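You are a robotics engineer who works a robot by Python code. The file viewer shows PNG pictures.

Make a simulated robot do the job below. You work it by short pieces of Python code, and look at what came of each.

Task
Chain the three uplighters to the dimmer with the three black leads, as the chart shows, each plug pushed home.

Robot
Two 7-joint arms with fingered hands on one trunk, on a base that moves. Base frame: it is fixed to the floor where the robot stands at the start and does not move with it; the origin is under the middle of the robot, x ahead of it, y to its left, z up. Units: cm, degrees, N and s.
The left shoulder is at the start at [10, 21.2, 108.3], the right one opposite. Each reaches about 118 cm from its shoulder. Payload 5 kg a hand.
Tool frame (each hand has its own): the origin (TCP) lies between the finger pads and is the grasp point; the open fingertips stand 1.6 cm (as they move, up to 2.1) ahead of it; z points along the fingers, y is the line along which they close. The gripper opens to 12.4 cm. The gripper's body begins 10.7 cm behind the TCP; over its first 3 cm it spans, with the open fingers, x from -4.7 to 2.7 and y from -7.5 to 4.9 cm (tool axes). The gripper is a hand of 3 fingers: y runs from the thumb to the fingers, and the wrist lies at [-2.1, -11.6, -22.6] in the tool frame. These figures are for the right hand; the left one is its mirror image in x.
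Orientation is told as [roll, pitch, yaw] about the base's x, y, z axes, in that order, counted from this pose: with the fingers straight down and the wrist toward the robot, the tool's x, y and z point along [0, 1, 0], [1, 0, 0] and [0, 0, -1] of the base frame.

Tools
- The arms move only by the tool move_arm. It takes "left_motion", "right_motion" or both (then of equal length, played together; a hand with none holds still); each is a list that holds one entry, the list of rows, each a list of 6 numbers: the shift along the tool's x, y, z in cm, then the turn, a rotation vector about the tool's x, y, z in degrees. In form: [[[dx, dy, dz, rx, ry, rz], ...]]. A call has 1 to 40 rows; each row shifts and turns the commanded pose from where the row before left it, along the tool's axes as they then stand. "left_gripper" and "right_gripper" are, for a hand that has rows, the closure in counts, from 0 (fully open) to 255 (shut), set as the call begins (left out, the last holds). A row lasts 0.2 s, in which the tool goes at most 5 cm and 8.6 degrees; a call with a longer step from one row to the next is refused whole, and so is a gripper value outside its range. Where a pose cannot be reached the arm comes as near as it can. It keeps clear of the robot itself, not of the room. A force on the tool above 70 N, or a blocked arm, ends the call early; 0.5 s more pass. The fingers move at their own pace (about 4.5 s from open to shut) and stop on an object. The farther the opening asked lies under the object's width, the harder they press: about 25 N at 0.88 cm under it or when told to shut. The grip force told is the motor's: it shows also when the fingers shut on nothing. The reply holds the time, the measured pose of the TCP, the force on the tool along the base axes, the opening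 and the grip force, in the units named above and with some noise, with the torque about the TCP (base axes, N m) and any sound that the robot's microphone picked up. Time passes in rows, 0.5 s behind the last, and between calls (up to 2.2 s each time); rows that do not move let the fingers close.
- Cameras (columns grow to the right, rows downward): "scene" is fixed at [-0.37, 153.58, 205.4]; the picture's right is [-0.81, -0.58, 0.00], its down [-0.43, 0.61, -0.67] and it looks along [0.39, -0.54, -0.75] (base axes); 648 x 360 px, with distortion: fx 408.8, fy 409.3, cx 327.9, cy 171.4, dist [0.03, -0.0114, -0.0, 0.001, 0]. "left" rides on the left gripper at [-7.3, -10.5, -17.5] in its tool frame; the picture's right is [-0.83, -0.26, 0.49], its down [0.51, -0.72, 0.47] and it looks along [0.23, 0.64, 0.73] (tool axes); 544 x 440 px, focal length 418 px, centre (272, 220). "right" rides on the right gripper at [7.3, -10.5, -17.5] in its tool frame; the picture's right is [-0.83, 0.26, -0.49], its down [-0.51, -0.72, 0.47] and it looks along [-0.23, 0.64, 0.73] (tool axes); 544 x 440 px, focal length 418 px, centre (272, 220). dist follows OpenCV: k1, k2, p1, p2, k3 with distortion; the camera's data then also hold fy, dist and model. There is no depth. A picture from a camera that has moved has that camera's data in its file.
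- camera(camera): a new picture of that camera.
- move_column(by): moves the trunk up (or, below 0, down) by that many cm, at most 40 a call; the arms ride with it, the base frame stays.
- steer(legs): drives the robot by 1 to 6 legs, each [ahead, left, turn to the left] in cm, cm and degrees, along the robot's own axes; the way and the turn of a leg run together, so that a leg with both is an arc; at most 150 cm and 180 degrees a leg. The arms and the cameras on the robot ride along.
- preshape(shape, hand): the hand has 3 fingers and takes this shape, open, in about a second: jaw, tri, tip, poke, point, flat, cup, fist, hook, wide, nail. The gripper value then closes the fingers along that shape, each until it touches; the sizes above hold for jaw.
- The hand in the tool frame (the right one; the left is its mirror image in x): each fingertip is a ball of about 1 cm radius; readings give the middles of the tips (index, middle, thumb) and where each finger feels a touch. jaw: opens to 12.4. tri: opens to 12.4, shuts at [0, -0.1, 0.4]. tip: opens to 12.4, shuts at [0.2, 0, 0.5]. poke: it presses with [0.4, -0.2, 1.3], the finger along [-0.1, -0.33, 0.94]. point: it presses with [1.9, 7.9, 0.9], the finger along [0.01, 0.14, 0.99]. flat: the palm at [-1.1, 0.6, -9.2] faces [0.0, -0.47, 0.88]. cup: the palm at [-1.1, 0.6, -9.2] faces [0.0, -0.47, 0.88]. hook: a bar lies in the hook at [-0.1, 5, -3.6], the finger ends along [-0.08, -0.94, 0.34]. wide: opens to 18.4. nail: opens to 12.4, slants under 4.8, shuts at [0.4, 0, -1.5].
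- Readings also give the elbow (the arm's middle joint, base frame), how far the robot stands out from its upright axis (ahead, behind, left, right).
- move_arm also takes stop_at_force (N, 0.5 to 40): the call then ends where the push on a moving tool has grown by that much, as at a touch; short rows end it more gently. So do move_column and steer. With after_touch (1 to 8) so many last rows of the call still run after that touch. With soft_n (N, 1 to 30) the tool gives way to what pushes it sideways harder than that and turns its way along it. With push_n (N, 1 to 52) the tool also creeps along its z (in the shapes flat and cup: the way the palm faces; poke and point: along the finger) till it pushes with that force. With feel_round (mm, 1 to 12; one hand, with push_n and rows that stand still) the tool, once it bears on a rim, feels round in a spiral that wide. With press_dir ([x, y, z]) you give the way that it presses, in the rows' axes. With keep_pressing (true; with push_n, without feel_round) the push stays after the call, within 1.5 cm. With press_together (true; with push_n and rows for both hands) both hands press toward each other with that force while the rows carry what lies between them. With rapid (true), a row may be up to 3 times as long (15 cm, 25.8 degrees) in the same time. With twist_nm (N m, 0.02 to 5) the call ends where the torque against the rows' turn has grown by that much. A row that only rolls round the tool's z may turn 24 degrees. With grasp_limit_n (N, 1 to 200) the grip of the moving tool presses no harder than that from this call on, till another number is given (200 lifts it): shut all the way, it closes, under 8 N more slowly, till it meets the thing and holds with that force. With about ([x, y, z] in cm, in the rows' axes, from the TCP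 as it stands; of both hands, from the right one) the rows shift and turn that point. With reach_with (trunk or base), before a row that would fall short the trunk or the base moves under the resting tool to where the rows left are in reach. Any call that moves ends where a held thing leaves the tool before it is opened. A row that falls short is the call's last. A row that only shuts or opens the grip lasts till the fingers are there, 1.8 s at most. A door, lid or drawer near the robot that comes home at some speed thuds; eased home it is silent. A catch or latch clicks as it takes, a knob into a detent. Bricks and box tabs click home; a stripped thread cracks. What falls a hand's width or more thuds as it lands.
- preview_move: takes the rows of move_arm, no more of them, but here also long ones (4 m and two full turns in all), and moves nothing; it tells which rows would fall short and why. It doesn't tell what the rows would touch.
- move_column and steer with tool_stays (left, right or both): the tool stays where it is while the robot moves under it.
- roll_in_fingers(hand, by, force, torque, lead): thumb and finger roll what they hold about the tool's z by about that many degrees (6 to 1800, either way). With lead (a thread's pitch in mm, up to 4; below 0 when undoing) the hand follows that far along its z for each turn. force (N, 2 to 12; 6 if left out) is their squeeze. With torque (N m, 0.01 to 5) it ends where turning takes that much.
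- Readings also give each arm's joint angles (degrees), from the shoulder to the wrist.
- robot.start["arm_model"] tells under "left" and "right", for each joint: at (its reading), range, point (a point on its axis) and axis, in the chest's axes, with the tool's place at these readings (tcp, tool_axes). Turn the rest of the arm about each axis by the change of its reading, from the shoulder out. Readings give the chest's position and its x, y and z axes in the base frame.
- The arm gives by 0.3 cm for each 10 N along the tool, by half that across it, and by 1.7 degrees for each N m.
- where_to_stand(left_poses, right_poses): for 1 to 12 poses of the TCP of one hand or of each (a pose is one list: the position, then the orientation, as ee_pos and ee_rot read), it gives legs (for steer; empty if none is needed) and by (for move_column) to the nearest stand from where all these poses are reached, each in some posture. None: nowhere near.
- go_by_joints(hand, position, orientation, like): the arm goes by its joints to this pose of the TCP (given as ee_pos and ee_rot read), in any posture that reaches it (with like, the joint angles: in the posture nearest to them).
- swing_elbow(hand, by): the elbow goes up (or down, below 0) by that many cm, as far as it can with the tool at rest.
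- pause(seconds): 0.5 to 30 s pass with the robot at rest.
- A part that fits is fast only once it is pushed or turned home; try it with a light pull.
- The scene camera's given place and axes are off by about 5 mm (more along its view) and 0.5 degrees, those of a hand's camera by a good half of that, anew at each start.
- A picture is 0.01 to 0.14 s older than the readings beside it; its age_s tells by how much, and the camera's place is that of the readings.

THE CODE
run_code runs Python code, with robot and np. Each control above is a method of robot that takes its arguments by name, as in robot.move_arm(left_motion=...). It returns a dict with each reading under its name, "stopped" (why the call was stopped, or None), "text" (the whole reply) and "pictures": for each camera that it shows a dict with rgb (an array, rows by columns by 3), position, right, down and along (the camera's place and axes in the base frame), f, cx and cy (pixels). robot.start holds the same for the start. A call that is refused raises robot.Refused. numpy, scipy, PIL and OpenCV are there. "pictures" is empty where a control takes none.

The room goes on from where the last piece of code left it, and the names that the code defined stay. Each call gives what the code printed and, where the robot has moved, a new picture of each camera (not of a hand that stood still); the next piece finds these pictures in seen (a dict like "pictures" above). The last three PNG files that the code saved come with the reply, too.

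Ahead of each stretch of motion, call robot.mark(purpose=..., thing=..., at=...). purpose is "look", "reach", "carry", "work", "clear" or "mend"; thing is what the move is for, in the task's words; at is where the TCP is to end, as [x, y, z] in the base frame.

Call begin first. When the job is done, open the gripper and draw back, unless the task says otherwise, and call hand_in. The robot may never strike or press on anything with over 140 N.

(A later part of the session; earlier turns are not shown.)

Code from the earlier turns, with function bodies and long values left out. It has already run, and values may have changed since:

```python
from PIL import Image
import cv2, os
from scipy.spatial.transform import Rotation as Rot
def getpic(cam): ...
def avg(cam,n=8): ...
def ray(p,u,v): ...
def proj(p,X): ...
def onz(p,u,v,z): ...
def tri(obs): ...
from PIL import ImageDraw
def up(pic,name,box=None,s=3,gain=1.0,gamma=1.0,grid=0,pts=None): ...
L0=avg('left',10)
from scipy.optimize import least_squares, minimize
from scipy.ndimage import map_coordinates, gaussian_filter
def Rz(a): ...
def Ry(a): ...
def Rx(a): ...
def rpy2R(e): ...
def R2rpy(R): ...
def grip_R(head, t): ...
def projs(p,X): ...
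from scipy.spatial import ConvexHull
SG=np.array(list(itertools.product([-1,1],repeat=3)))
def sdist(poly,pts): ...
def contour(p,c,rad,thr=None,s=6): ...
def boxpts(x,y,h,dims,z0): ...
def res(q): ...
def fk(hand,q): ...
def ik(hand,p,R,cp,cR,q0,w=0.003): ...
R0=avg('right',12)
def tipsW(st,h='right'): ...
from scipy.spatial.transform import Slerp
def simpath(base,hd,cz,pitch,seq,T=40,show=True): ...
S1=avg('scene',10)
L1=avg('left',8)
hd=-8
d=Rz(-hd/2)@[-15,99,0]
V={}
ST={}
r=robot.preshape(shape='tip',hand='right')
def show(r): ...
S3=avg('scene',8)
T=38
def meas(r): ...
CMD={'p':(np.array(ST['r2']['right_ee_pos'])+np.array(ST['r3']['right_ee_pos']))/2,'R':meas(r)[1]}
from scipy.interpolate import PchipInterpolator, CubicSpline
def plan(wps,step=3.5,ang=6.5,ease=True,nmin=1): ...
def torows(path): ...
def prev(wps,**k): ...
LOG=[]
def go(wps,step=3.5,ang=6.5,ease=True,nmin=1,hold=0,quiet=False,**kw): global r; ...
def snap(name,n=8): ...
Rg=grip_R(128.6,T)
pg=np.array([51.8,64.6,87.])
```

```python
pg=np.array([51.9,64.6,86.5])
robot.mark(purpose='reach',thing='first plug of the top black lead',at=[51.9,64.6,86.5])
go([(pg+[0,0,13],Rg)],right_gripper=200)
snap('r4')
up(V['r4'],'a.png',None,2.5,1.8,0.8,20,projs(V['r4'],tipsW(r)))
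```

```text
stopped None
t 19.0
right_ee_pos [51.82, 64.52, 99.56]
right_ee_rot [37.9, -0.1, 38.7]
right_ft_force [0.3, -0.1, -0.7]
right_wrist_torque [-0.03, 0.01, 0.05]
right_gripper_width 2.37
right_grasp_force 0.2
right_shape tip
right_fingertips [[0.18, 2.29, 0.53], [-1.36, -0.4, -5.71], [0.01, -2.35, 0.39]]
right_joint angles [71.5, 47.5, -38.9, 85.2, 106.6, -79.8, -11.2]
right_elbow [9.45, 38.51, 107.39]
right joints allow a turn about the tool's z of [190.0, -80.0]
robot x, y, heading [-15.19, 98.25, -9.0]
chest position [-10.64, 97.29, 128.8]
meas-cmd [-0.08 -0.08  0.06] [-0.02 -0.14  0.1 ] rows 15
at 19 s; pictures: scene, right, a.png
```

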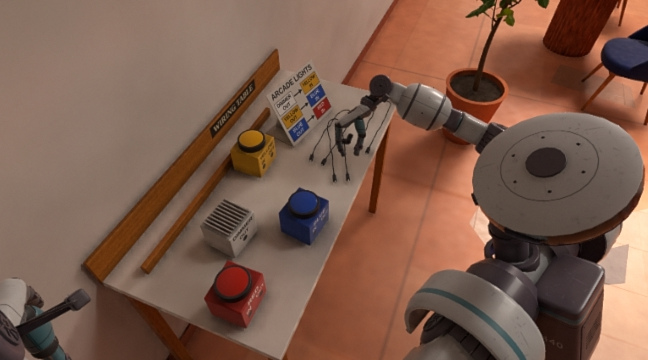

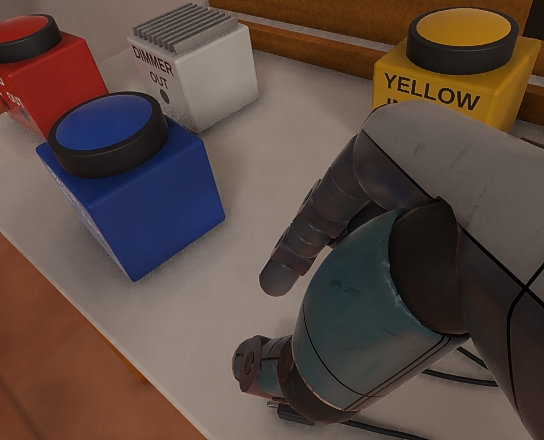

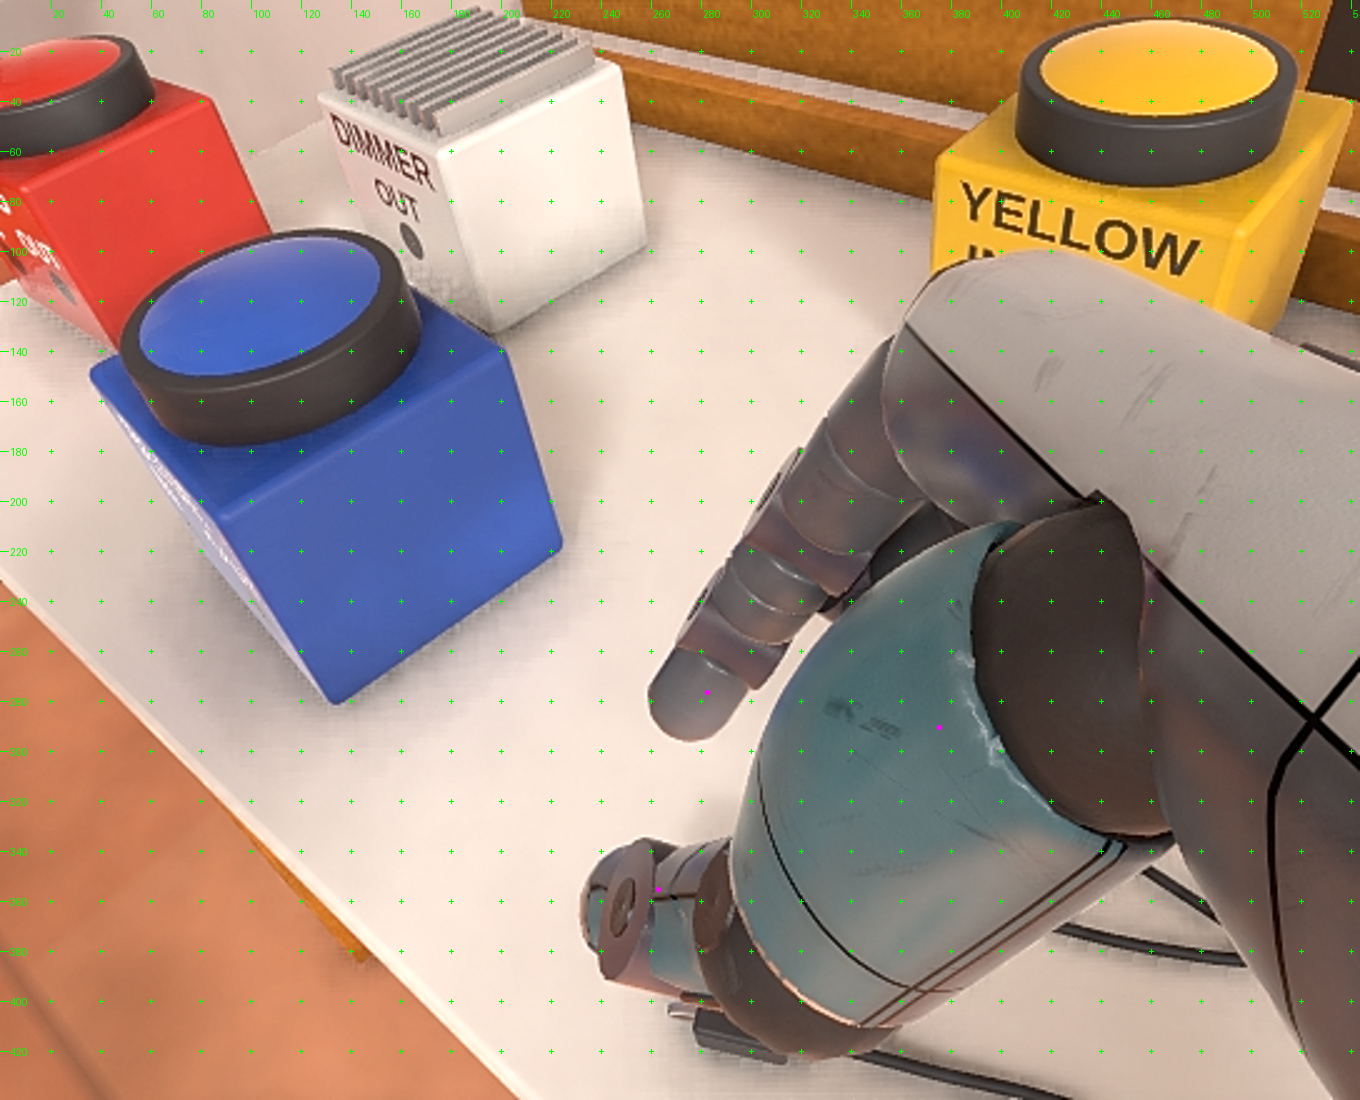

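```python
S4=avg('scene',8)
up(V['r4'],'a.png',(220,250,360,440),7,2.2,0.7,10,projs(V['r4'],tipsW(r)))
def montage(items,name,cols=3,s=8,rad=25,gain=2,gamma=0.7):
    W=2*rad*s; M=Image.new('RGB',(cols*W,((len(items)-1)//cols+1)*W))
    for i,it in enumerate(items):
        p,c=it[:2]; up(p,'/tmp/_t.bmp',(int(c[0])-rad,int(c[1])-rad,int(c[0])+rad,int(c[1])+rad),s,gain if 'dist' not in p else 1.4,gamma,10,it[2] if len(it)>2 else [c])
        M.paste(Image.open('/tmp/_t.bmp'),((i%cols)*W,(i//cols)*W))
    M.save(name)
def blob(p,c,rad):
    g=p['rgb'].mean(2); 
    cc=contour(p,c,rad,thr=(np.percentile(g[int(c[1])-2:int(c[1])+3,int(c[0])-2:int(c[0])+3],30)+np.percentile(g[int(c[1])-rad:int(c[1])+rad,int(c[0])-rad:int(c[0])+rad],65))/2,s=8)
    e=cv2.fitEllipse(cc.astype('float32')); return np.array(e[0]),e[1]
for p,c in [(V['r4'],(164,96)),(V['r2'],(212.8,296.8)),(V['r2'],(247.5,300.7)),(L0,(267.3,251.3)),(L0,(298.3,224.6)),(L0,(143,422.5)),(L1,(317.5,294.5)),(L1,(342.5,272)),(S1,(244.6,237.1))]: print(blob(p,c,12))
montage([(V['r4'],(164,96)),(V['r2'],(212.8,296.8)),(L1,(317.5,294.5)),(L1,(447,390)),(L1,(482,406)),(S4,(350,148),projs(S4,tipsW(r))-[3.7,3.2])],'b.png')
```

```text
(array([164.18,  95.96]), (5.229053974151611, 16.539194107055664))
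(array([212.62, 296.79]), (4.331732273101807, 12.861953735351562))
(array([247.38, 300.83]), (3.9581968784332275, 12.201254844665527))
(array([267.43, 251.65]), (8.311357498168945, 13.196735382080078))
(array([298.3 , 224.86]), (8.460712432861328, 13.383901596069336))
(array([142.43, 422.56]), (5.703253746032715, 15.35718059539795))
(array([318.1 , 294.56]), (5.377248287200928, 10.726171493530273))
(array([343.93, 272.74]), (5.459999084472656, 10.807365417480469))
(array([244.82, 237.24]), (2.768523693084717, 6.4122796058654785))
at 19 s; pictures: a.png, b.png
```

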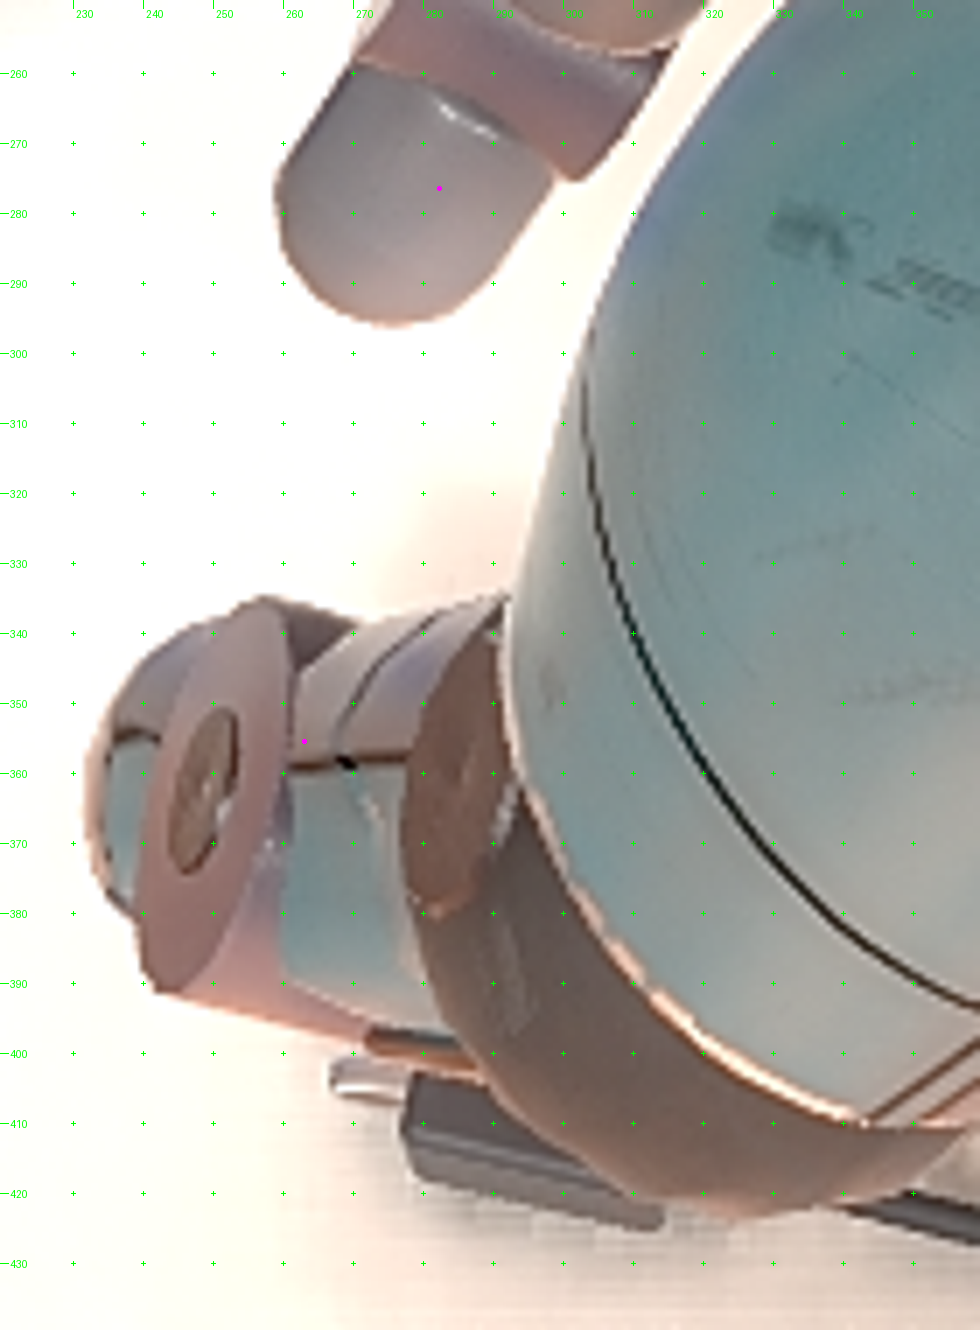

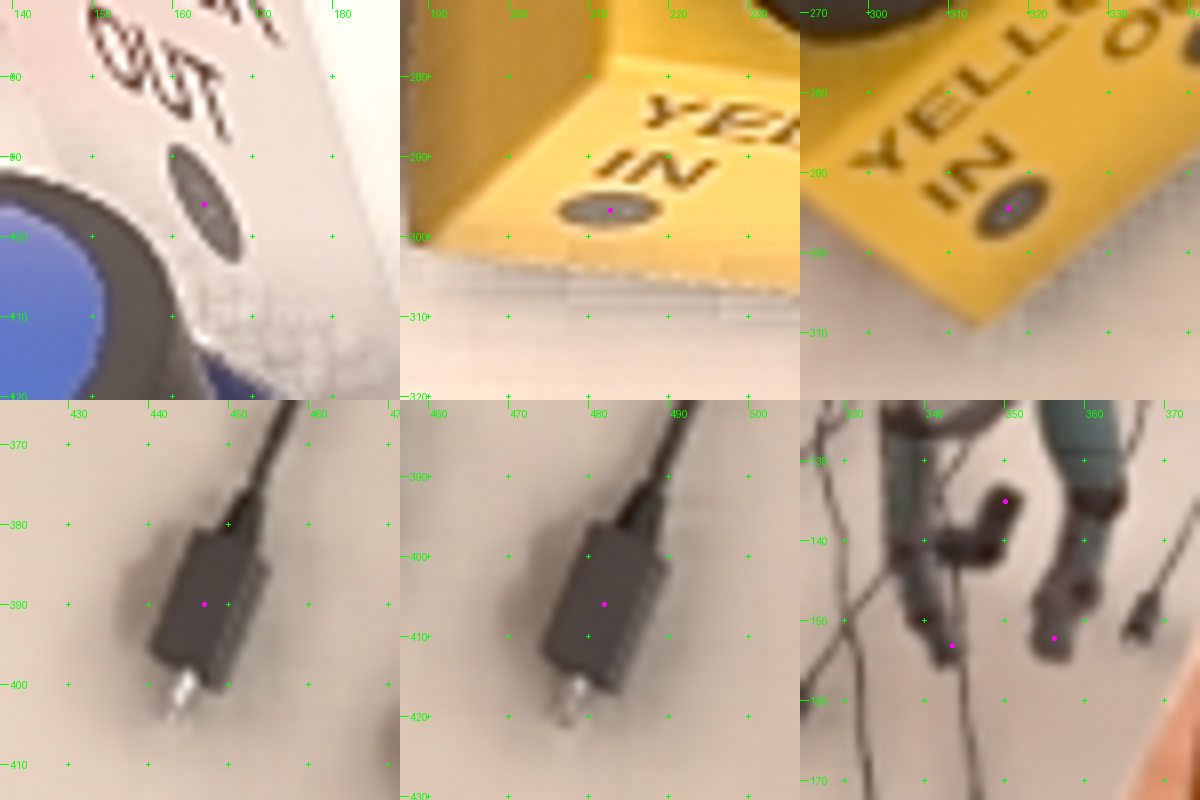

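```python
V.update(L0=L0,L1=L1,S=S1,r0=R0); ST['r0']=robot.start
def camof(n): return {'r':'R','L':'L','S':'S'}[n[0]]
X={'cR':np.zeros(6),'cL':np.zeros(6),'cS':np.zeros(6),'zt':np.array([85.1]),'bd':np.array([12,12.8,10.]),'so':np.array([3.35,3.4,0.0]),'pd':np.array([2.6,1.2,1.2,0.95]),'tz':np.array([0.05]),
'yel':np.array([80.5,77.8,12.5]),'dim':np.array([63.7,108.8,7]),'blu':np.array([46.3,91,5.5]),'red':np.array([45.7,123.7,13.5]),
'A1':np.array([68.95,64.58,113.8]),'A2':np.array([63.73,63.59,101.6]),'B1':np.array([55.5,68.07,131.3]),'B2':np.array([51.8,64.77,128.6])}
PRI={'cR':(0,[.25]*3+[.3]*3),'cL':(0,[.25]*3+[.3]*3),'cS':(0,[.5,.5,1]+[.5]*3),'so':([3.35,3.4,0],[.5,.5,.03]),'tz':(0.05,0.08),'pd':([2.6,1.2,1.2,.95],[.3]*4)}
def cam(n,x=None):
    x=x or X; p=V[n]; c=x['c'+camof(n)].copy()
    if 'v'+n in x: c=c+x['v'+n]
    A=np.array([p['right'],p['down'],p['along']]).T
    A2=A@cv2.Rodrigues(np.radians(c[3:]))[0]
    q=dict(p); q.update(position=p['position']+A@c[:3],right=A2[:,0],down=A2[:,1],along=A2[:,2]); return q
def projs(p,P):
    c=(np.atleast_2d(P)-p['position'])@np.array([p['right'],p['down'],p['along']]).T
    x,y=c[:,0]/c[:,2],c[:,1]/c[:,2]
    if 'dist' in p:
        k1,k2,p1,p2,k3=p['dist']; r2=x*x+y*y; g=1+k1*r2+k2*r2*r2+k3*r2**3
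        x,y=x*g+2*p1*x*y+p2*(r2+2*x*x), y*g+p1*(r2+2*y*y)+2*p2*x*y
    return np.c_[p['cx']+p['f']*x,p['cy']+p.get('fy',p['f'])*y]
def Rz(a):
    c,s=np.cos(np.radians(a)),np.sin(np.radians(a)); return np.array([[c,-s,0],[s,c,0],[0,0,1.]])
SK={'yin':('yel',1),'yout':('yel',-1),'bin':('blu',1),'bout':('blu',-1),'rin':('red',1),'rout':('red',-1),'dout':('dim',0)}
def sock(k,x=None):
    x=x or X; b,s=SK[k]; return Rz(x[b][2])@[-x['so'][2],s*x['so'][0],x['so'][1]]+[x[b][0],x[b][1],x['zt'][0]]
RB,RP=0.3,0.08
def corners(o,x=None,inner=True):
    x=x or X
    if o in('yel','dim','blu','red'): d=x['bd']; c=np.array([d[0]/2,0,d[2]/2]); rr=RB
    else: d=x['pd'][:3]; c=np.array([0,0,d[2]/2]); rr=RP
    return (SG*(d/2-rr*inner)+c)@Rz(x[o][2]).T+[x[o][0],x[o][1],x['zt'][0]],rr
def ptip(o,x=None):
    x=x or X; d=x['pd']; return Rz(x[o][2])@[d[0]/2+d[3],0,d[2]/2]+[x[o][0],x[o][1],x['zt'][0]]
OBS=[]  # view, fn(x)->3D, uv, sigma
def addsock(n,k,uv,sg=0.3): OBS.append((n,k,lambda x,k=k:sock(k,x),np.array(uv),sg))
for n,k,uv,sg in [('r4','dout',(164.18,95.96),.3),('r2','yin',(212.62,296.79),.3),('r2','yout',(247.38,300.83),.3),('L0','yin',(267.43,251.65),.3),('L0','yout',(298.3,224.86),.3),('L0','dout',(142.43,422.56),.3),('L1','yin',(318.1,294.56),.3),('L1','yout',(343.93,272.74),.3),('S','dout',(244.82,237.24),.3),('S','yin',(263.2,166),.5),('S','yout',(271.3,153.8),.5),('S','rin',(249.3,313),.6),('S','rout',(260.4,292.8),.6),('S','bin',(314,233),1),('S','bout',(323.5,219.5),1),('r4','rout',(25,114.5),1)]: addsock(n,k,uv,sg)
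def addtip(n,i,uv,sg=0.6):
    # tool frame taken from the picture's own nominal camera data
    p=V[n]; A=np.array([p['right'],p['down'],p['along']]).T; Rt=A@CAMR.T; pt=p['position']-Rt@CAMP
    t=np.array(ST[n]['right_fingertips'][i]); OBS.append((n,'tip%d'%i,lambda x:pt+Rt@(t+[0,0,x['tz'][0]]),np.array(uv),sg))
cp=[];cr=[]
for n in ['r0','r2','r3','r4']:
    p,R=meas(ST[n]); cp.append(R.T@(V[n]['position']-p)); cr.append(R.T@np.array([V[n]['right'],V[n]['down'],V[n]['along']]).T)
print(np.array(cp)); CAMP=np.mean(cp,0); CAMR=Rot.from_matrix(cr).mean().as_matrix(); print((Rot.from_matrix(cr)*Rot.from_matrix(CAMR).inv()).as_rotvec(degrees=True))
addtip('r4',0,(275.7,279.3));addtip('r4',2,(256,361.5),1.5);addtip('r0',0,(287.3,208.2));addtip('r0',1,(318.7,227.6));addtip('r3',0,(298.7,213.3),1)
OBS.append(('r4','B2t',lambda x:ptip('B2',x),np.array([267.3,403.3]),.7))
OBS.append(('L0','B2t',lambda x:ptip('B2',x),np.array([452.7,397.5]),.7))
EDG={}
def findedges(n,o,w=4,ns=8):
    p=cam(n); C,rr=corners(o); uv=projs(p,C); h=ConvexHull(uv); vs=h.vertices; cen=uv.mean(0); out=[]
    img=np.sqrt(p['rgb'])*10
    for a,b in zip(vs,np.roll(vs,-1)):
        d=uv[b]-uv[a]; Ln=np.linalg.norm(d)
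        if Ln<4: continue
        nn=np.array([d[1],-d[0]])/Ln
        if nn@(uv[a]-cen)<0: nn=-nn
        for t in np.linspace(.15,.85,int(min(ns,max(2,Ln/3)))):
            P=C[a]+(C[b]-C[a])*t; q=projs(p,P)[0]+nn*rr*p['f']/((P-p['position'])@p['along'])
            if not(5<q[0]<img.shape[1]-5 and 5<q[1]<img.shape[0]-5): continue
            s=np.arange(-w-1,w+1.01,.1); pr=np.array([map_coordinates(img[:,:,c],[q[1]+s*nn[1],q[0]+s*nn[0]],order=1) for c in range(3)])
            g=np.linalg.norm(gaussian_filter(pr,(0,7),order=(0,1)),axis=0)[10:-10]*10; i=g.argmax()
            if g[i]>3 and 0<i<len(g)-1: out.append((a,b,q+s[10+i]*nn))
    EDG[(n,o)]=out
def edgeres(p,o,E,x):
    if not E: return np.zeros(0)
    C,rr=corners(o,x); a=np.array([e[0] for e in E]); b=np.array([e[1] for e in E]); q=np.array([e[2] for e in E])
    uv=projs(p,C); d=uv[b]-uv[a]; Ln=np.linalg.norm(d,axis=1); nn=np.c_[d[:,1],-d[:,0]]/Ln[:,None]; nn*=np.sign((nn*(uv[a]-uv.mean(0))).sum(1))[:,None]
    dep=((C[a]+C[b])/2-p['position'])@p['along']
    return ((q-uv[a])*nn).sum(1)-rr*p['f']/dep
def solve(keys=None,verbose=True):
    keys=keys or list(X); sz=np.cumsum([0]+[len(X[k]) for k in keys])
    def un(v):
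        x=dict(X); x.update({k:v[sz[i]:sz[i+1]] for i,k in enumerate(keys)}); return x
    def f(v):
        x=un(v); cs={n:cam(n,x) for n in set([o[0] for o in OBS]+[k[0] for k in EDG])}; out=[]
        for n,k,fn,uv,sg in OBS: out.append((projs(cs[n],fn(x))[0]-uv)/sg)
        for (n,o),E in EDG.items():
            e=edgeres(cs[n],o,E,x)/0.7; out.append(np.sign(e)*np.sqrt(np.log1p(e*e*2)/2))
        for k in keys:
            if k in PRI: out.append((x[k]-PRI[k][0])/np.array(PRI[k][1]))
        return np.concatenate(out)
    s=least_squares(f,np.concatenate([X[k] for k in keys]),max_nfev=25); X.update(un(s.x))
    sd=np.sqrt(np.diag(np.linalg.pinv(s.jac.T@s.jac)))
    if verbose:
        for i,k in enumerate(keys):
            if k[0]!='v': print(k,X[k],'+-',sd[sz[i]:sz[i+1]])
def addview(n):
    X['v'+n]=np.zeros(6); PRI['v'+n]=(0,[.04]*3+[.06]*3)
for n in ['r2','r4','L0','L1']: addview(n)
solve(['cR','cL','cS','yel','dim','red','tz'],False)
pairsE=[('S',o) for o in('yel','blu','red')]+[('r4',o) for o in('yel','dim','blu','red','B2')]+[('r2',o) for o in('yel','dim','blu')]+[(n,o) for n in('L0','L1') for o in('yel','A1','A2','B1','B2')]
for w in (5,2):
    for n,o in pairsE: findedges(n,o,w if len(o)==3 or n=='r4' else 2)
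    solve(verbose=w==2)
for n,k,fn,uv,sg in OBS: print(n,k,projs(cam(n),fn(X))[0]-uv)
def overlay(n,name,objs,box=None,s=2.5):
    p=cam(n); pts=[e[2] for (m,o),E in EDG.items() if m==n for e in E]
    up(p,name,box,s,1.8,0.8,0,pts); im=Image.open(name); d=ImageDraw.Draw(im); b=np.array(box[:2] if box else (0,0))
    for o in objs:
        uv=(projs(p,corners(o,inner=False)[0])-b+.5)*s
        for i in range(8):
            for j in range(i):
                if np.abs(SG[i]-SG[j]).sum()==2: d.line([*uv[i],*uv[j]],fill=(0,255,0))
    im.save(name)
overlay('r4','a.png',['yel','dim','blu','red','B2','B1']); overlay('L0','b.png',['A1','A2','B2','B1'],(370,230,490,410),6)
```

```text
[[  7.49 -10.59 -17.64]
 [  7.5  -10.52 -17.54]
 [  7.54 -10.6  -17.6 ]
 [  7.54 -10.37 -17.46]]
[[ 0.01 -0.13  0.01]
 [ 0.   -0.01 -0.02]
 [ 0.02  0.1   0.03]
 [-0.04  0.05 -0.02]]
code15:83: RuntimeWarning: invalid value encountered in sqrt
  sd=np.sqrt(np.diag(np.linalg.pinv(s.jac.T@s.jac)))
cR [ 0.26 -0.27  0.35 -0.26  0.15  0.41] +- [0.07 0.06 0.1  0.11 0.13 0.14]
cL [ 0.1  -0.18 -0.35  0.07 -0.24 -0.04] +- [0.17 0.17 0.14 0.15 0.14 0.14]
cS [-0.06  0.15  0.55 -0.36  0.6   0.07] +- [0.42 0.36 0.44 0.14 0.16 0.21]
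zt [85.26] +- [0.12]
bd [11.8  12.91 10.76] +- [0.05 0.04 0.06]
so [3.3  3.77 0.03] +- [0.02 0.05 0.02]
pd [2.72 1.35 1.14 0.89] +- [0.04 0.05 0.14 0.05]
tz [0.06] +- [0.07]
yel [80.47 77.8  12.92] +- [0.11 0.09 0.23]
dim [   63.63   108.81 -1498.91] +- [0.14 0.14 0.87]
blu [46.43 90.95  4.72] +- [0.09 0.1  0.34]
red [ 45.83 123.71  13.76] +- [0.17 0.19 0.54]
A1 [ 69.37  64.48 114.11] +- [0.09 0.09 2.34]
A2 [ 64.06  63.47 100.34] +- [0.08 0.08 2.02]
B1 [ 55.75  68.01 130.6 ] +- [0.07 0.08 1.8 ]
B2 [ 51.94  64.65 128.49] +- [0.06 0.07 0.83]
r4 dout [-0.1   0.24]
r2 yin [-0.21 -0.16]
r2 yout [-0.22 -0.02]
L0 yin [-0.03 -0.33]
L0 yout [ 0.08 -0.33]
L0 dout [-0.1   0.04]
L1 yin [ 0.03 -0.35]
L1 yout [ 0.04 -0.21]
S dout [0.04 0.28]
S yin [ 0.36 -0.34]
S yout [0.22 0.36]
S rin [0.31 0.55]
S rout [-0.09  0.47]
S bin [-0.23 -0.19]
S bout [ 0.36 -0.76]
r4 rout [0.46 0.32]
r4 tip0 [-0.02 -0.04]
r4 tip2 [-0.15 -1.77]
r0 tip0 [-0.33 -0.43]
r0 tip1 [0.32 0.23]
r3 tip0 [0.33 1.39]
r4 B2t [ 0.32 -0.03]
L0 B2t [-0.05  0.5 ]
at 19 s; pictures: a.png, b.png
```

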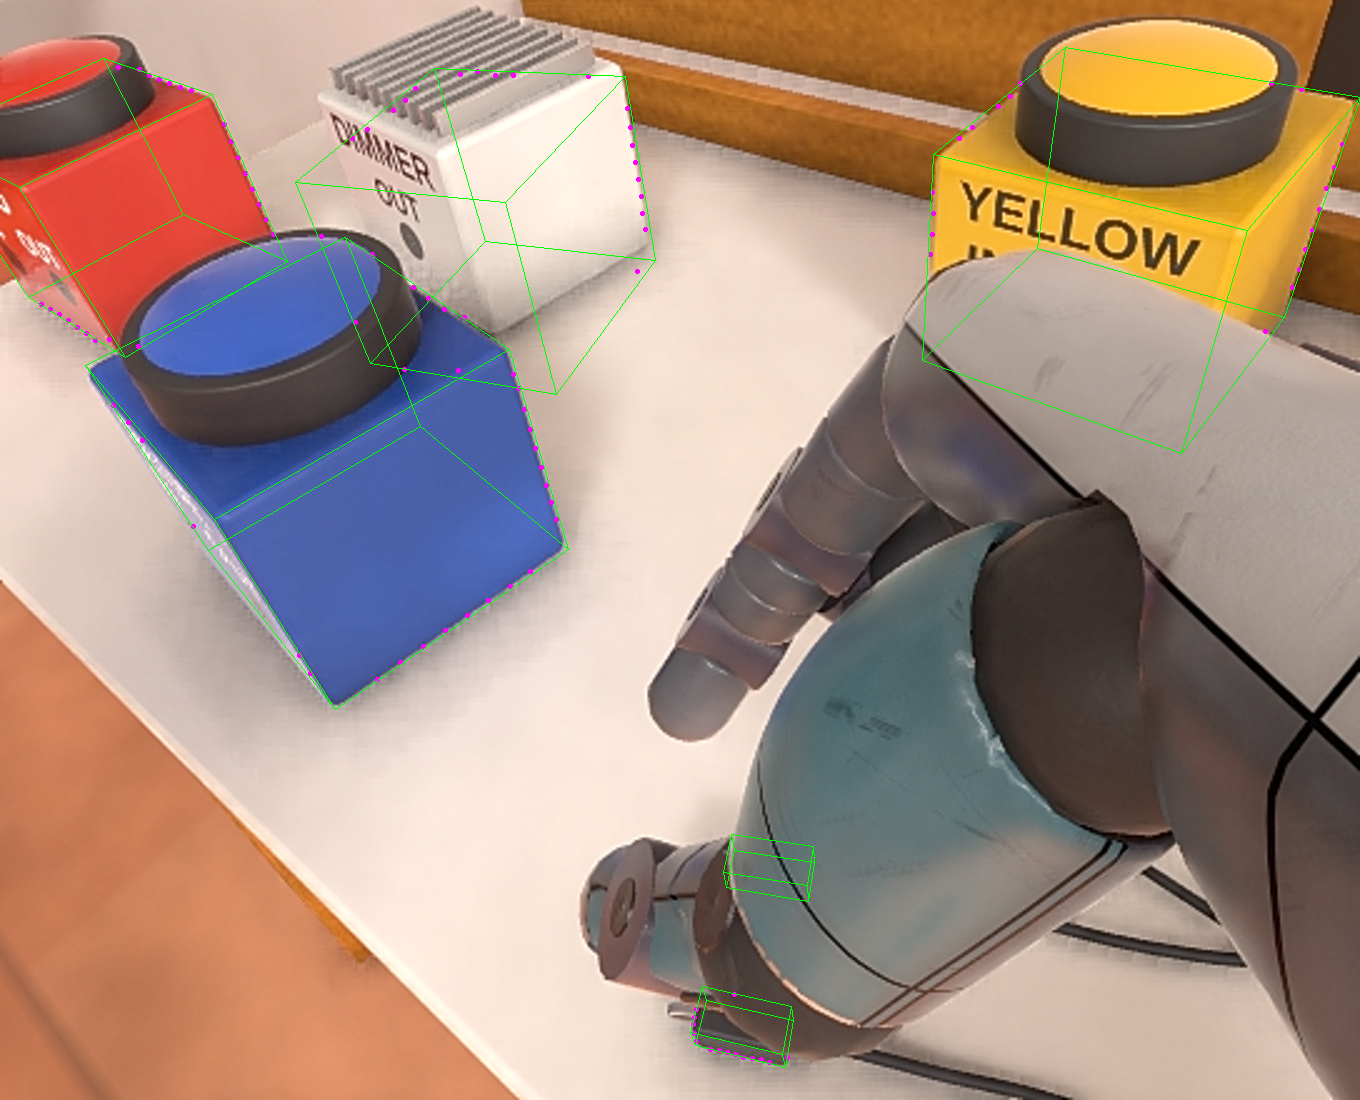

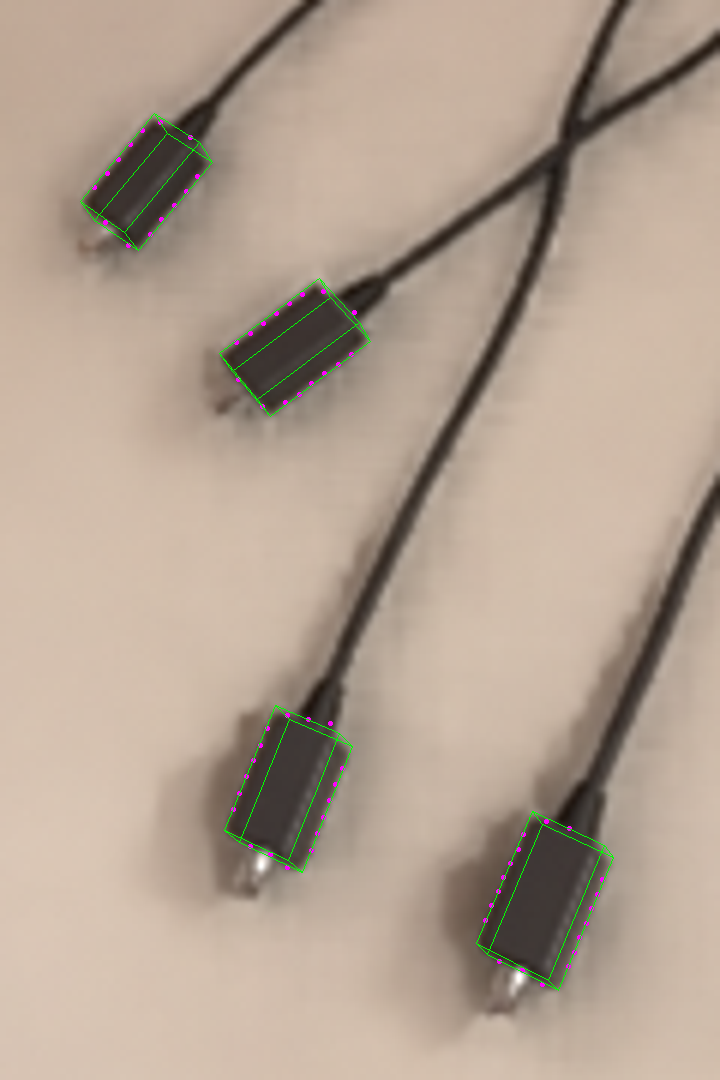

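```python
print(V['r2']['position'],V['r3']['position'],V['r2']['along']*100,V['r3']['along']*100)
X['dim'][2]=6.5
for w in (4,2):
    for n,o in pairsE: findedges(n,o,w if o=='dim' else 2)
    solve(verbose=w==2)
TI,TT=np.array([0.2,1.65,0.55]),np.array([0.02,-1.7,0.42])
def pinchpose(c,h,t=None):
    yp=(TI-TT)/np.linalg.norm(TI-TT); Rf=Rot.from_rotvec(np.cross([0,1,0],yp)).as_matrix()
    R=grip_R(h,t or T)@Rf.T; m=(TI+TT)/2+0.07*yp
    return np.array(c)-R@m,R
def grasp_pose(o,dz=0,back=0.3,t=None):
    x,y,h=X[o]; return pinchpose(np.array([x,y,X['zt'][0]+1.12+dz])-Rz(h)@[back,0,0],h,t)
go([grasp_pose('B2',1.2)],step=2.5)
snap('r5'); addview('r5')
overlay('r5','a.png',['B2','B1'],(180,240,380,440),6)
```

```text
[ 48.48 101.   151.93] [ 48.36 101.1  152.02] [ 60.07 -32.79 -72.91] [ 60.04 -32.69 -72.98]
cR [ 0.22 -0.28  0.34 -0.27  0.26  0.4 ] +- [0.07 0.06 0.1  0.09 0.12 0.14]
cL [ 0.02 -0.11 -0.32  0.17 -0.11 -0.05] +- [0.17 0.16 0.13 0.15 0.15 0.13]
cS [ 0.06 -0.11  0.61 -0.41  0.59  0.05] +- [0.42 0.36 0.4  0.14 0.16 0.21]
zt [85.35] +- [0.11]
bd [11.89 12.9  10.73] +- [0.04 0.04 0.05]
so [3.29 3.74 0.01] +- [0.02 0.05 0.02]
pd [2.71 1.35 1.14 0.89] +- [0.04 0.05 0.14 0.05]
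tz [0.04] +- [0.07]
yel [80.43 77.67 13.08] +- [0.1  0.08 0.23]
dim [ 63.66 108.6    6.15] +- [0.14 0.11 0.35]
blu [46.33 90.77  5.06] +- [0.09 0.09 0.3 ]
red [ 45.8  123.49  13.89] +- [0.17 0.17 0.61]
A1 [ 69.34  64.42 114.01] +- [0.08 0.08 2.21]
A2 [ 64.04  63.39 100.27] +- [0.08 0.08 1.97]
B1 [ 55.75  67.94 130.36] +- [0.07 0.07 1.73]
B2 [ 51.95  64.6  128.36] +- [0.06 0.06 0.82]
stopped None
t 20.8
right_ee_pos [52.16, 64.39, 88.05]
right_ee_rot [37.9, -0.2, 34.8]
right_ft_force [0.1, 0.3, 0.4]
right_wrist_torque [0.0, -0.02, 0.01]
right_gripper_width 2.37
right_grasp_force 0.0
right_shape tip
right_fingertips [[0.18, 2.29, 0.53], [-1.36, -0.4, -5.71], [0.01, -2.35, 0.39]]
right_joint angles [64.3, 45.7, -39.8, 80.8, 103.7, -72.5, -17.2]
right_elbow [7.25, 40.15, 103.5]
right joints allow a turn about the tool's z of [200.0, -80.0]
robot x, y, heading [-15.19, 98.25, -9.0]
chest position [-10.64, 97.28, 128.79]
meas-cmd [-0.16  0.37  0.07] [ 0.12 -0.34  0.22] rows 7
at 21 s; pictures: scene, right, a.png
```

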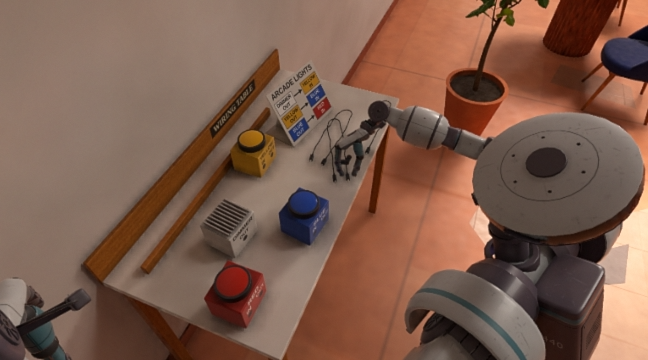

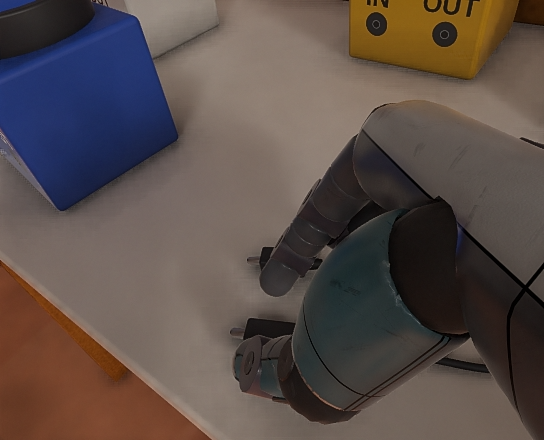

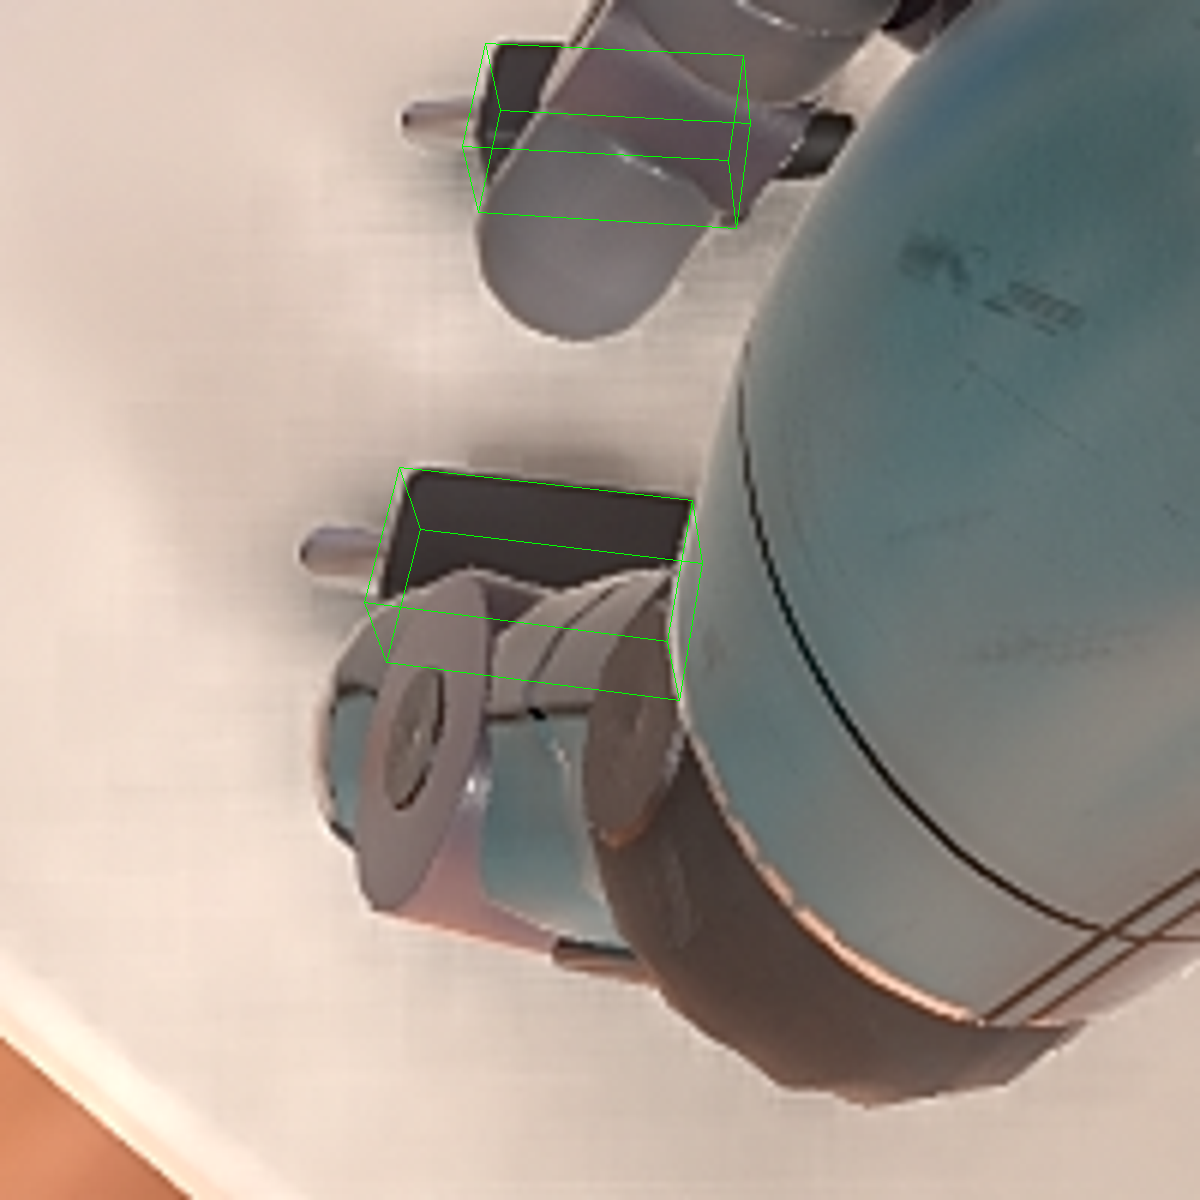

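```python
def toolfromcam(n,refined=False):
    p=V[n]
    if refined:
        x=dict(X); x['cR']=np.zeros(6); p=cam(n,x)
    A=np.array([p['right'],p['down'],p['along']]).T; Rt=A@CAMR.T; return p['position']-Rt@CAMP,Rt
for n in ['r2','r3','r4','r5']:
    p,R=toolfromcam(n); print(n,p,R2rpy(R),ST[n]['right_ee_pos'],ST[n]['right_ee_rot'])
print(CMD['p'],R2rpy(CMD['R']), r['pictures']['right']['position'],V['r5']['position'],seen['right']['position'],getpic('right')['position'])
def fksolve(st):
    a,b,_=fk('right',st['right_joint angles']); cR=np.array(st['chest axes']).T; return cR@a+st['chest position'],R2rpy(cR@b)
for n in ['r2','r3','r4','r5']: print(n,fksolve(ST[n]))
def ring(n,k,w=3,R=0.98):
    # centre of the dark socket ring from its outer edge
    p=cam(n); b=SK[k][0]; c=sock(k); th=np.linspace(0,2*np.pi,48,endpoint=False)
    U=np.c_[0*th,np.cos(th),np.sin(th)]@Rz(X[b][2]).T
    uv=projs(p,c+R*U); c0=projs(p,c)[0]; tg=np.roll(uv,-1,0)-np.roll(uv,1,0); nn=np.c_[tg[:,1],-tg[:,0]]; nn/=np.linalg.norm(nn,axis=1)[:,None]; nn*=np.sign((nn*(uv-c0)).sum(1))[:,None]
    img=np.sqrt(p['rgb'])*10; sh=np.zeros(2); sc=0
    for ww in (w,1.5):
        d=[]
        for q,m in zip(uv+sh,nn):
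            s=np.arange(-ww-1,ww+1.01,.1); pr=np.array([map_coordinates(img[:,:,c_],[q[1]+s*m[1],q[0]+s*m[0]],order=1) for c_ in range(3)])
            g=np.linalg.norm(gaussian_filter(pr,(0,6),order=(0,1)),axis=0)[10:-10]; d.append(s[10+g.argmax()])
        d=np.array(d); A=np.c_[nn,(nn*(uv-c0)).sum(1)]
        s=least_squares(lambda v:np.r_[A@v-d,v[2]*10],np.zeros(3),loss='cauchy',f_scale=.3); sh=sh+s.x[:2]
    print(n,k,'shift',sh,'radius %.3f'%(R*(1+s.x[2])),'inl',(np.abs(s.fun)<.5).sum())
    return c0+sh
for k in('yin','yout'): addsock('r5',k,ring('r5',k,4))
OBS.append(('r5','B2t',lambda x:ptip('B2',x),np.array([231,330.7]),.7))
for o in('yel','blu','dim','B2'): findedges('r5',o,3)
for n in ['r2','r4','r5','L0','L1']: PRI['v'+n]=(0,[.07]*3+[.1]*3)
solve(); print(X['vr4'],X['vr5']); print(toolfromcam('r5',True)[0],grasp_pose('B2',1.2)[0])
overlay('r5','a.png',['yel','dim','blu','B2','B1']); up(V['r5'],'b.png',(350,0,480,80),9,2.5,0.7)
```

```text
r2 [ 57.79  91.95 134.41] [-0.01 -0.2  -8.78] [57.79, 91.97, 134.43] [0.0, -0.2, -8.8]
r3 [ 57.66  92.07 134.48] [ 0.1  -0.18 -8.83] [57.74, 92.01, 134.46] [0.0, -0.2, -8.8]
r4 [51.89 64.7  99.51] [37.95 -0.14 38.7 ] [51.82, 64.52, 99.56] [37.9, -0.1, 38.7]
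r5 [52.39 64.36 88.13] [37.93 -0.25 34.72] [52.16, 64.39, 88.05] [37.9, -0.2, 34.8]
Traceback (most recent call last):
  File "code17", line 9, in <module>
    print(CMD['p'],R2rpy(CMD['R']), r['pictures']['right']['position'],V['r5']['position'],seen['right']['position'],getpic('right')['position'])
                                    ~~~~~~~~~~~~~^^^^^^^^^
KeyError: 'right'
at 21 s; pictures: none, as the robot has not moved
```

```python
print(CMD['p'],R2rpy(CMD['R']),V['r5']['position'],seen['right']['position'],getpic('right')['position'])
def fksolve(st):
    a,b,_=fk('right',st['right_joint angles']); cR=np.array(st['chest axes']).T; return cR@a+st['chest position'],R2rpy(cR@b)
for n in ['r2','r3','r4','r5']: print(n,fksolve(ST[n]))
def ring(n,k,w=3,R=0.98):
    p=cam(n); b=SK[k][0]; c=sock(k); th=np.linspace(0,2*np.pi,48,endpoint=False)
    U=np.c_[0*th,np.cos(th),np.sin(th)]@Rz(X[b][2]).T
    uv=projs(p,c+R*U); c0=projs(p,c)[0]; tg=np.roll(uv,-1,0)-np.roll(uv,1,0); nn=np.c_[tg[:,1],-tg[:,0]]; nn/=np.linalg.norm(nn,axis=1)[:,None]; nn*=np.sign((nn*(uv-c0)).sum(1))[:,None]
    img=np.sqrt(p['rgb'])*10; sh=np.zeros(2); sc=0
    for ww in (w,1.5):
        d=[]
        for q,m in zip(uv+sh,nn):
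            s=np.arange(-ww-1,ww+1.01,.1); pr=np.array([map_coordinates(img[:,:,c_],[q[1]+s*m[1],q[0]+s*m[0]],order=1) for c_ in range(3)])
            g=np.linalg.norm(gaussian_filter(pr,(0,6),order=(0,1)),axis=0)[10:-10]; d.append(s[10+g.argmax()])
        d=np.array(d); A=np.c_[nn,(nn*(uv-c0)).sum(1)]
        s=least_squares(lambda v:np.r_[A@v-d,v[2]*10],np.zeros(3),loss='cauchy',f_scale=.3); sh=sh+s.x[:2]
    print(n,k,'shift',sh,'radius %.3f'%(R*(1+s.x[2])),'inl',(np.abs(s.fun)<.5).sum())
    return c0+sh
for k in('yin','yout'): addsock('r5',k,ring('r5',k,4))
OBS.append(('r5','B2t',lambda x:ptip('B2',x),np.array([231,330.7]),.7))
for o in('yel','blu','dim','B2'): findedges('r5',o,3)
for n in ['r2','r4','r5','L0','L1']: PRI['v'+n]=(0,[.08]*3+[.1]*3)
solve(); print(X['vr4'],X['vr5']); print(toolfromcam('r5',True)[0],grasp_pose('B2',1.2)[0])
overlay('r5','a.png',['yel','dim','blu','B2','B1']); up(V['r5'],'b.png',(350,0,480,80),9,2.5,0.7)
```

```text
[52.32 64.02 87.98] [38.    0.14 34.58] [ 46.45  54.33 106.55] [ 46.45  54.33 106.55] [ 46.45  54.33 106.55]
r2 (array([ 57.75,  92.03, 134.32]), array([ 0.02, -0.16, -8.86]))
r3 (array([ 57.71,  92.07, 134.34]), array([ 0.01, -0.18, -8.86]))
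r4 (array([51.92, 64.58, 99.51]), array([37.9 , -0.16, 38.56]))
r5 (array([52.34, 64.28, 88.04]), array([37.96, -0.08, 34.65]))
r5 yin shift [ 1.24 -1.09] radius 1.104 inl 48
r5 yout shift [ 1.36 -1.12] radius 1.100 inl 48
cR [ 0.22 -0.27  0.32 -0.3   0.22  0.33] +- [0.07 0.06 0.12 0.09 0.12 0.13]
cL [-0.06 -0.1  -0.26  0.15 -0.05 -0.04] +- [0.19 0.17 0.15 0.16 0.16 0.14]
cS [ 0.08 -0.13  0.75 -0.41  0.6   0.02] +- [0.42 0.36 0.42 0.14 0.16 0.21]
zt [85.34] +- [0.12]
bd [11.87 12.87 10.76] +- [0.04 0.04 0.04]
so [3.29 3.81 0.02] +- [0.02 0.04 0.02]
pd [2.59 1.35 1.16 0.89] +- [0.03 0.04 0.1  0.03]
tz [0.06] +- [0.08]
yel [80.37 77.67 13.05] +- [0.11 0.09 0.21]
dim [ 63.61 108.55   6.34] +- [0.14 0.13 0.35]
blu [46.31 90.71  5.16] +- [0.09 0.1  0.26]
red [ 45.76 123.41  13.91] +- [0.17 0.18 0.62]
A1 [ 69.32  64.43 113.76] +- [0.09 0.09 2.29]
A2 [64.01 63.46 99.92] +- [0.08 0.08 1.99]
B1 [ 55.72  67.99 130.22] +- [0.08 0.08 1.74]
B2 [ 51.91  64.66 128.45] +- [0.06 0.07 0.62]
[ 0.01 -0.04  0.06  0.04  0.03  0.06] [-0.06 -0.01  0.02 -0.06 -0.05 -0.02]
[52.34 64.42 88.11] [52.29 64.08 87.97]
at 21 s; pictures: a.png, b.png
```

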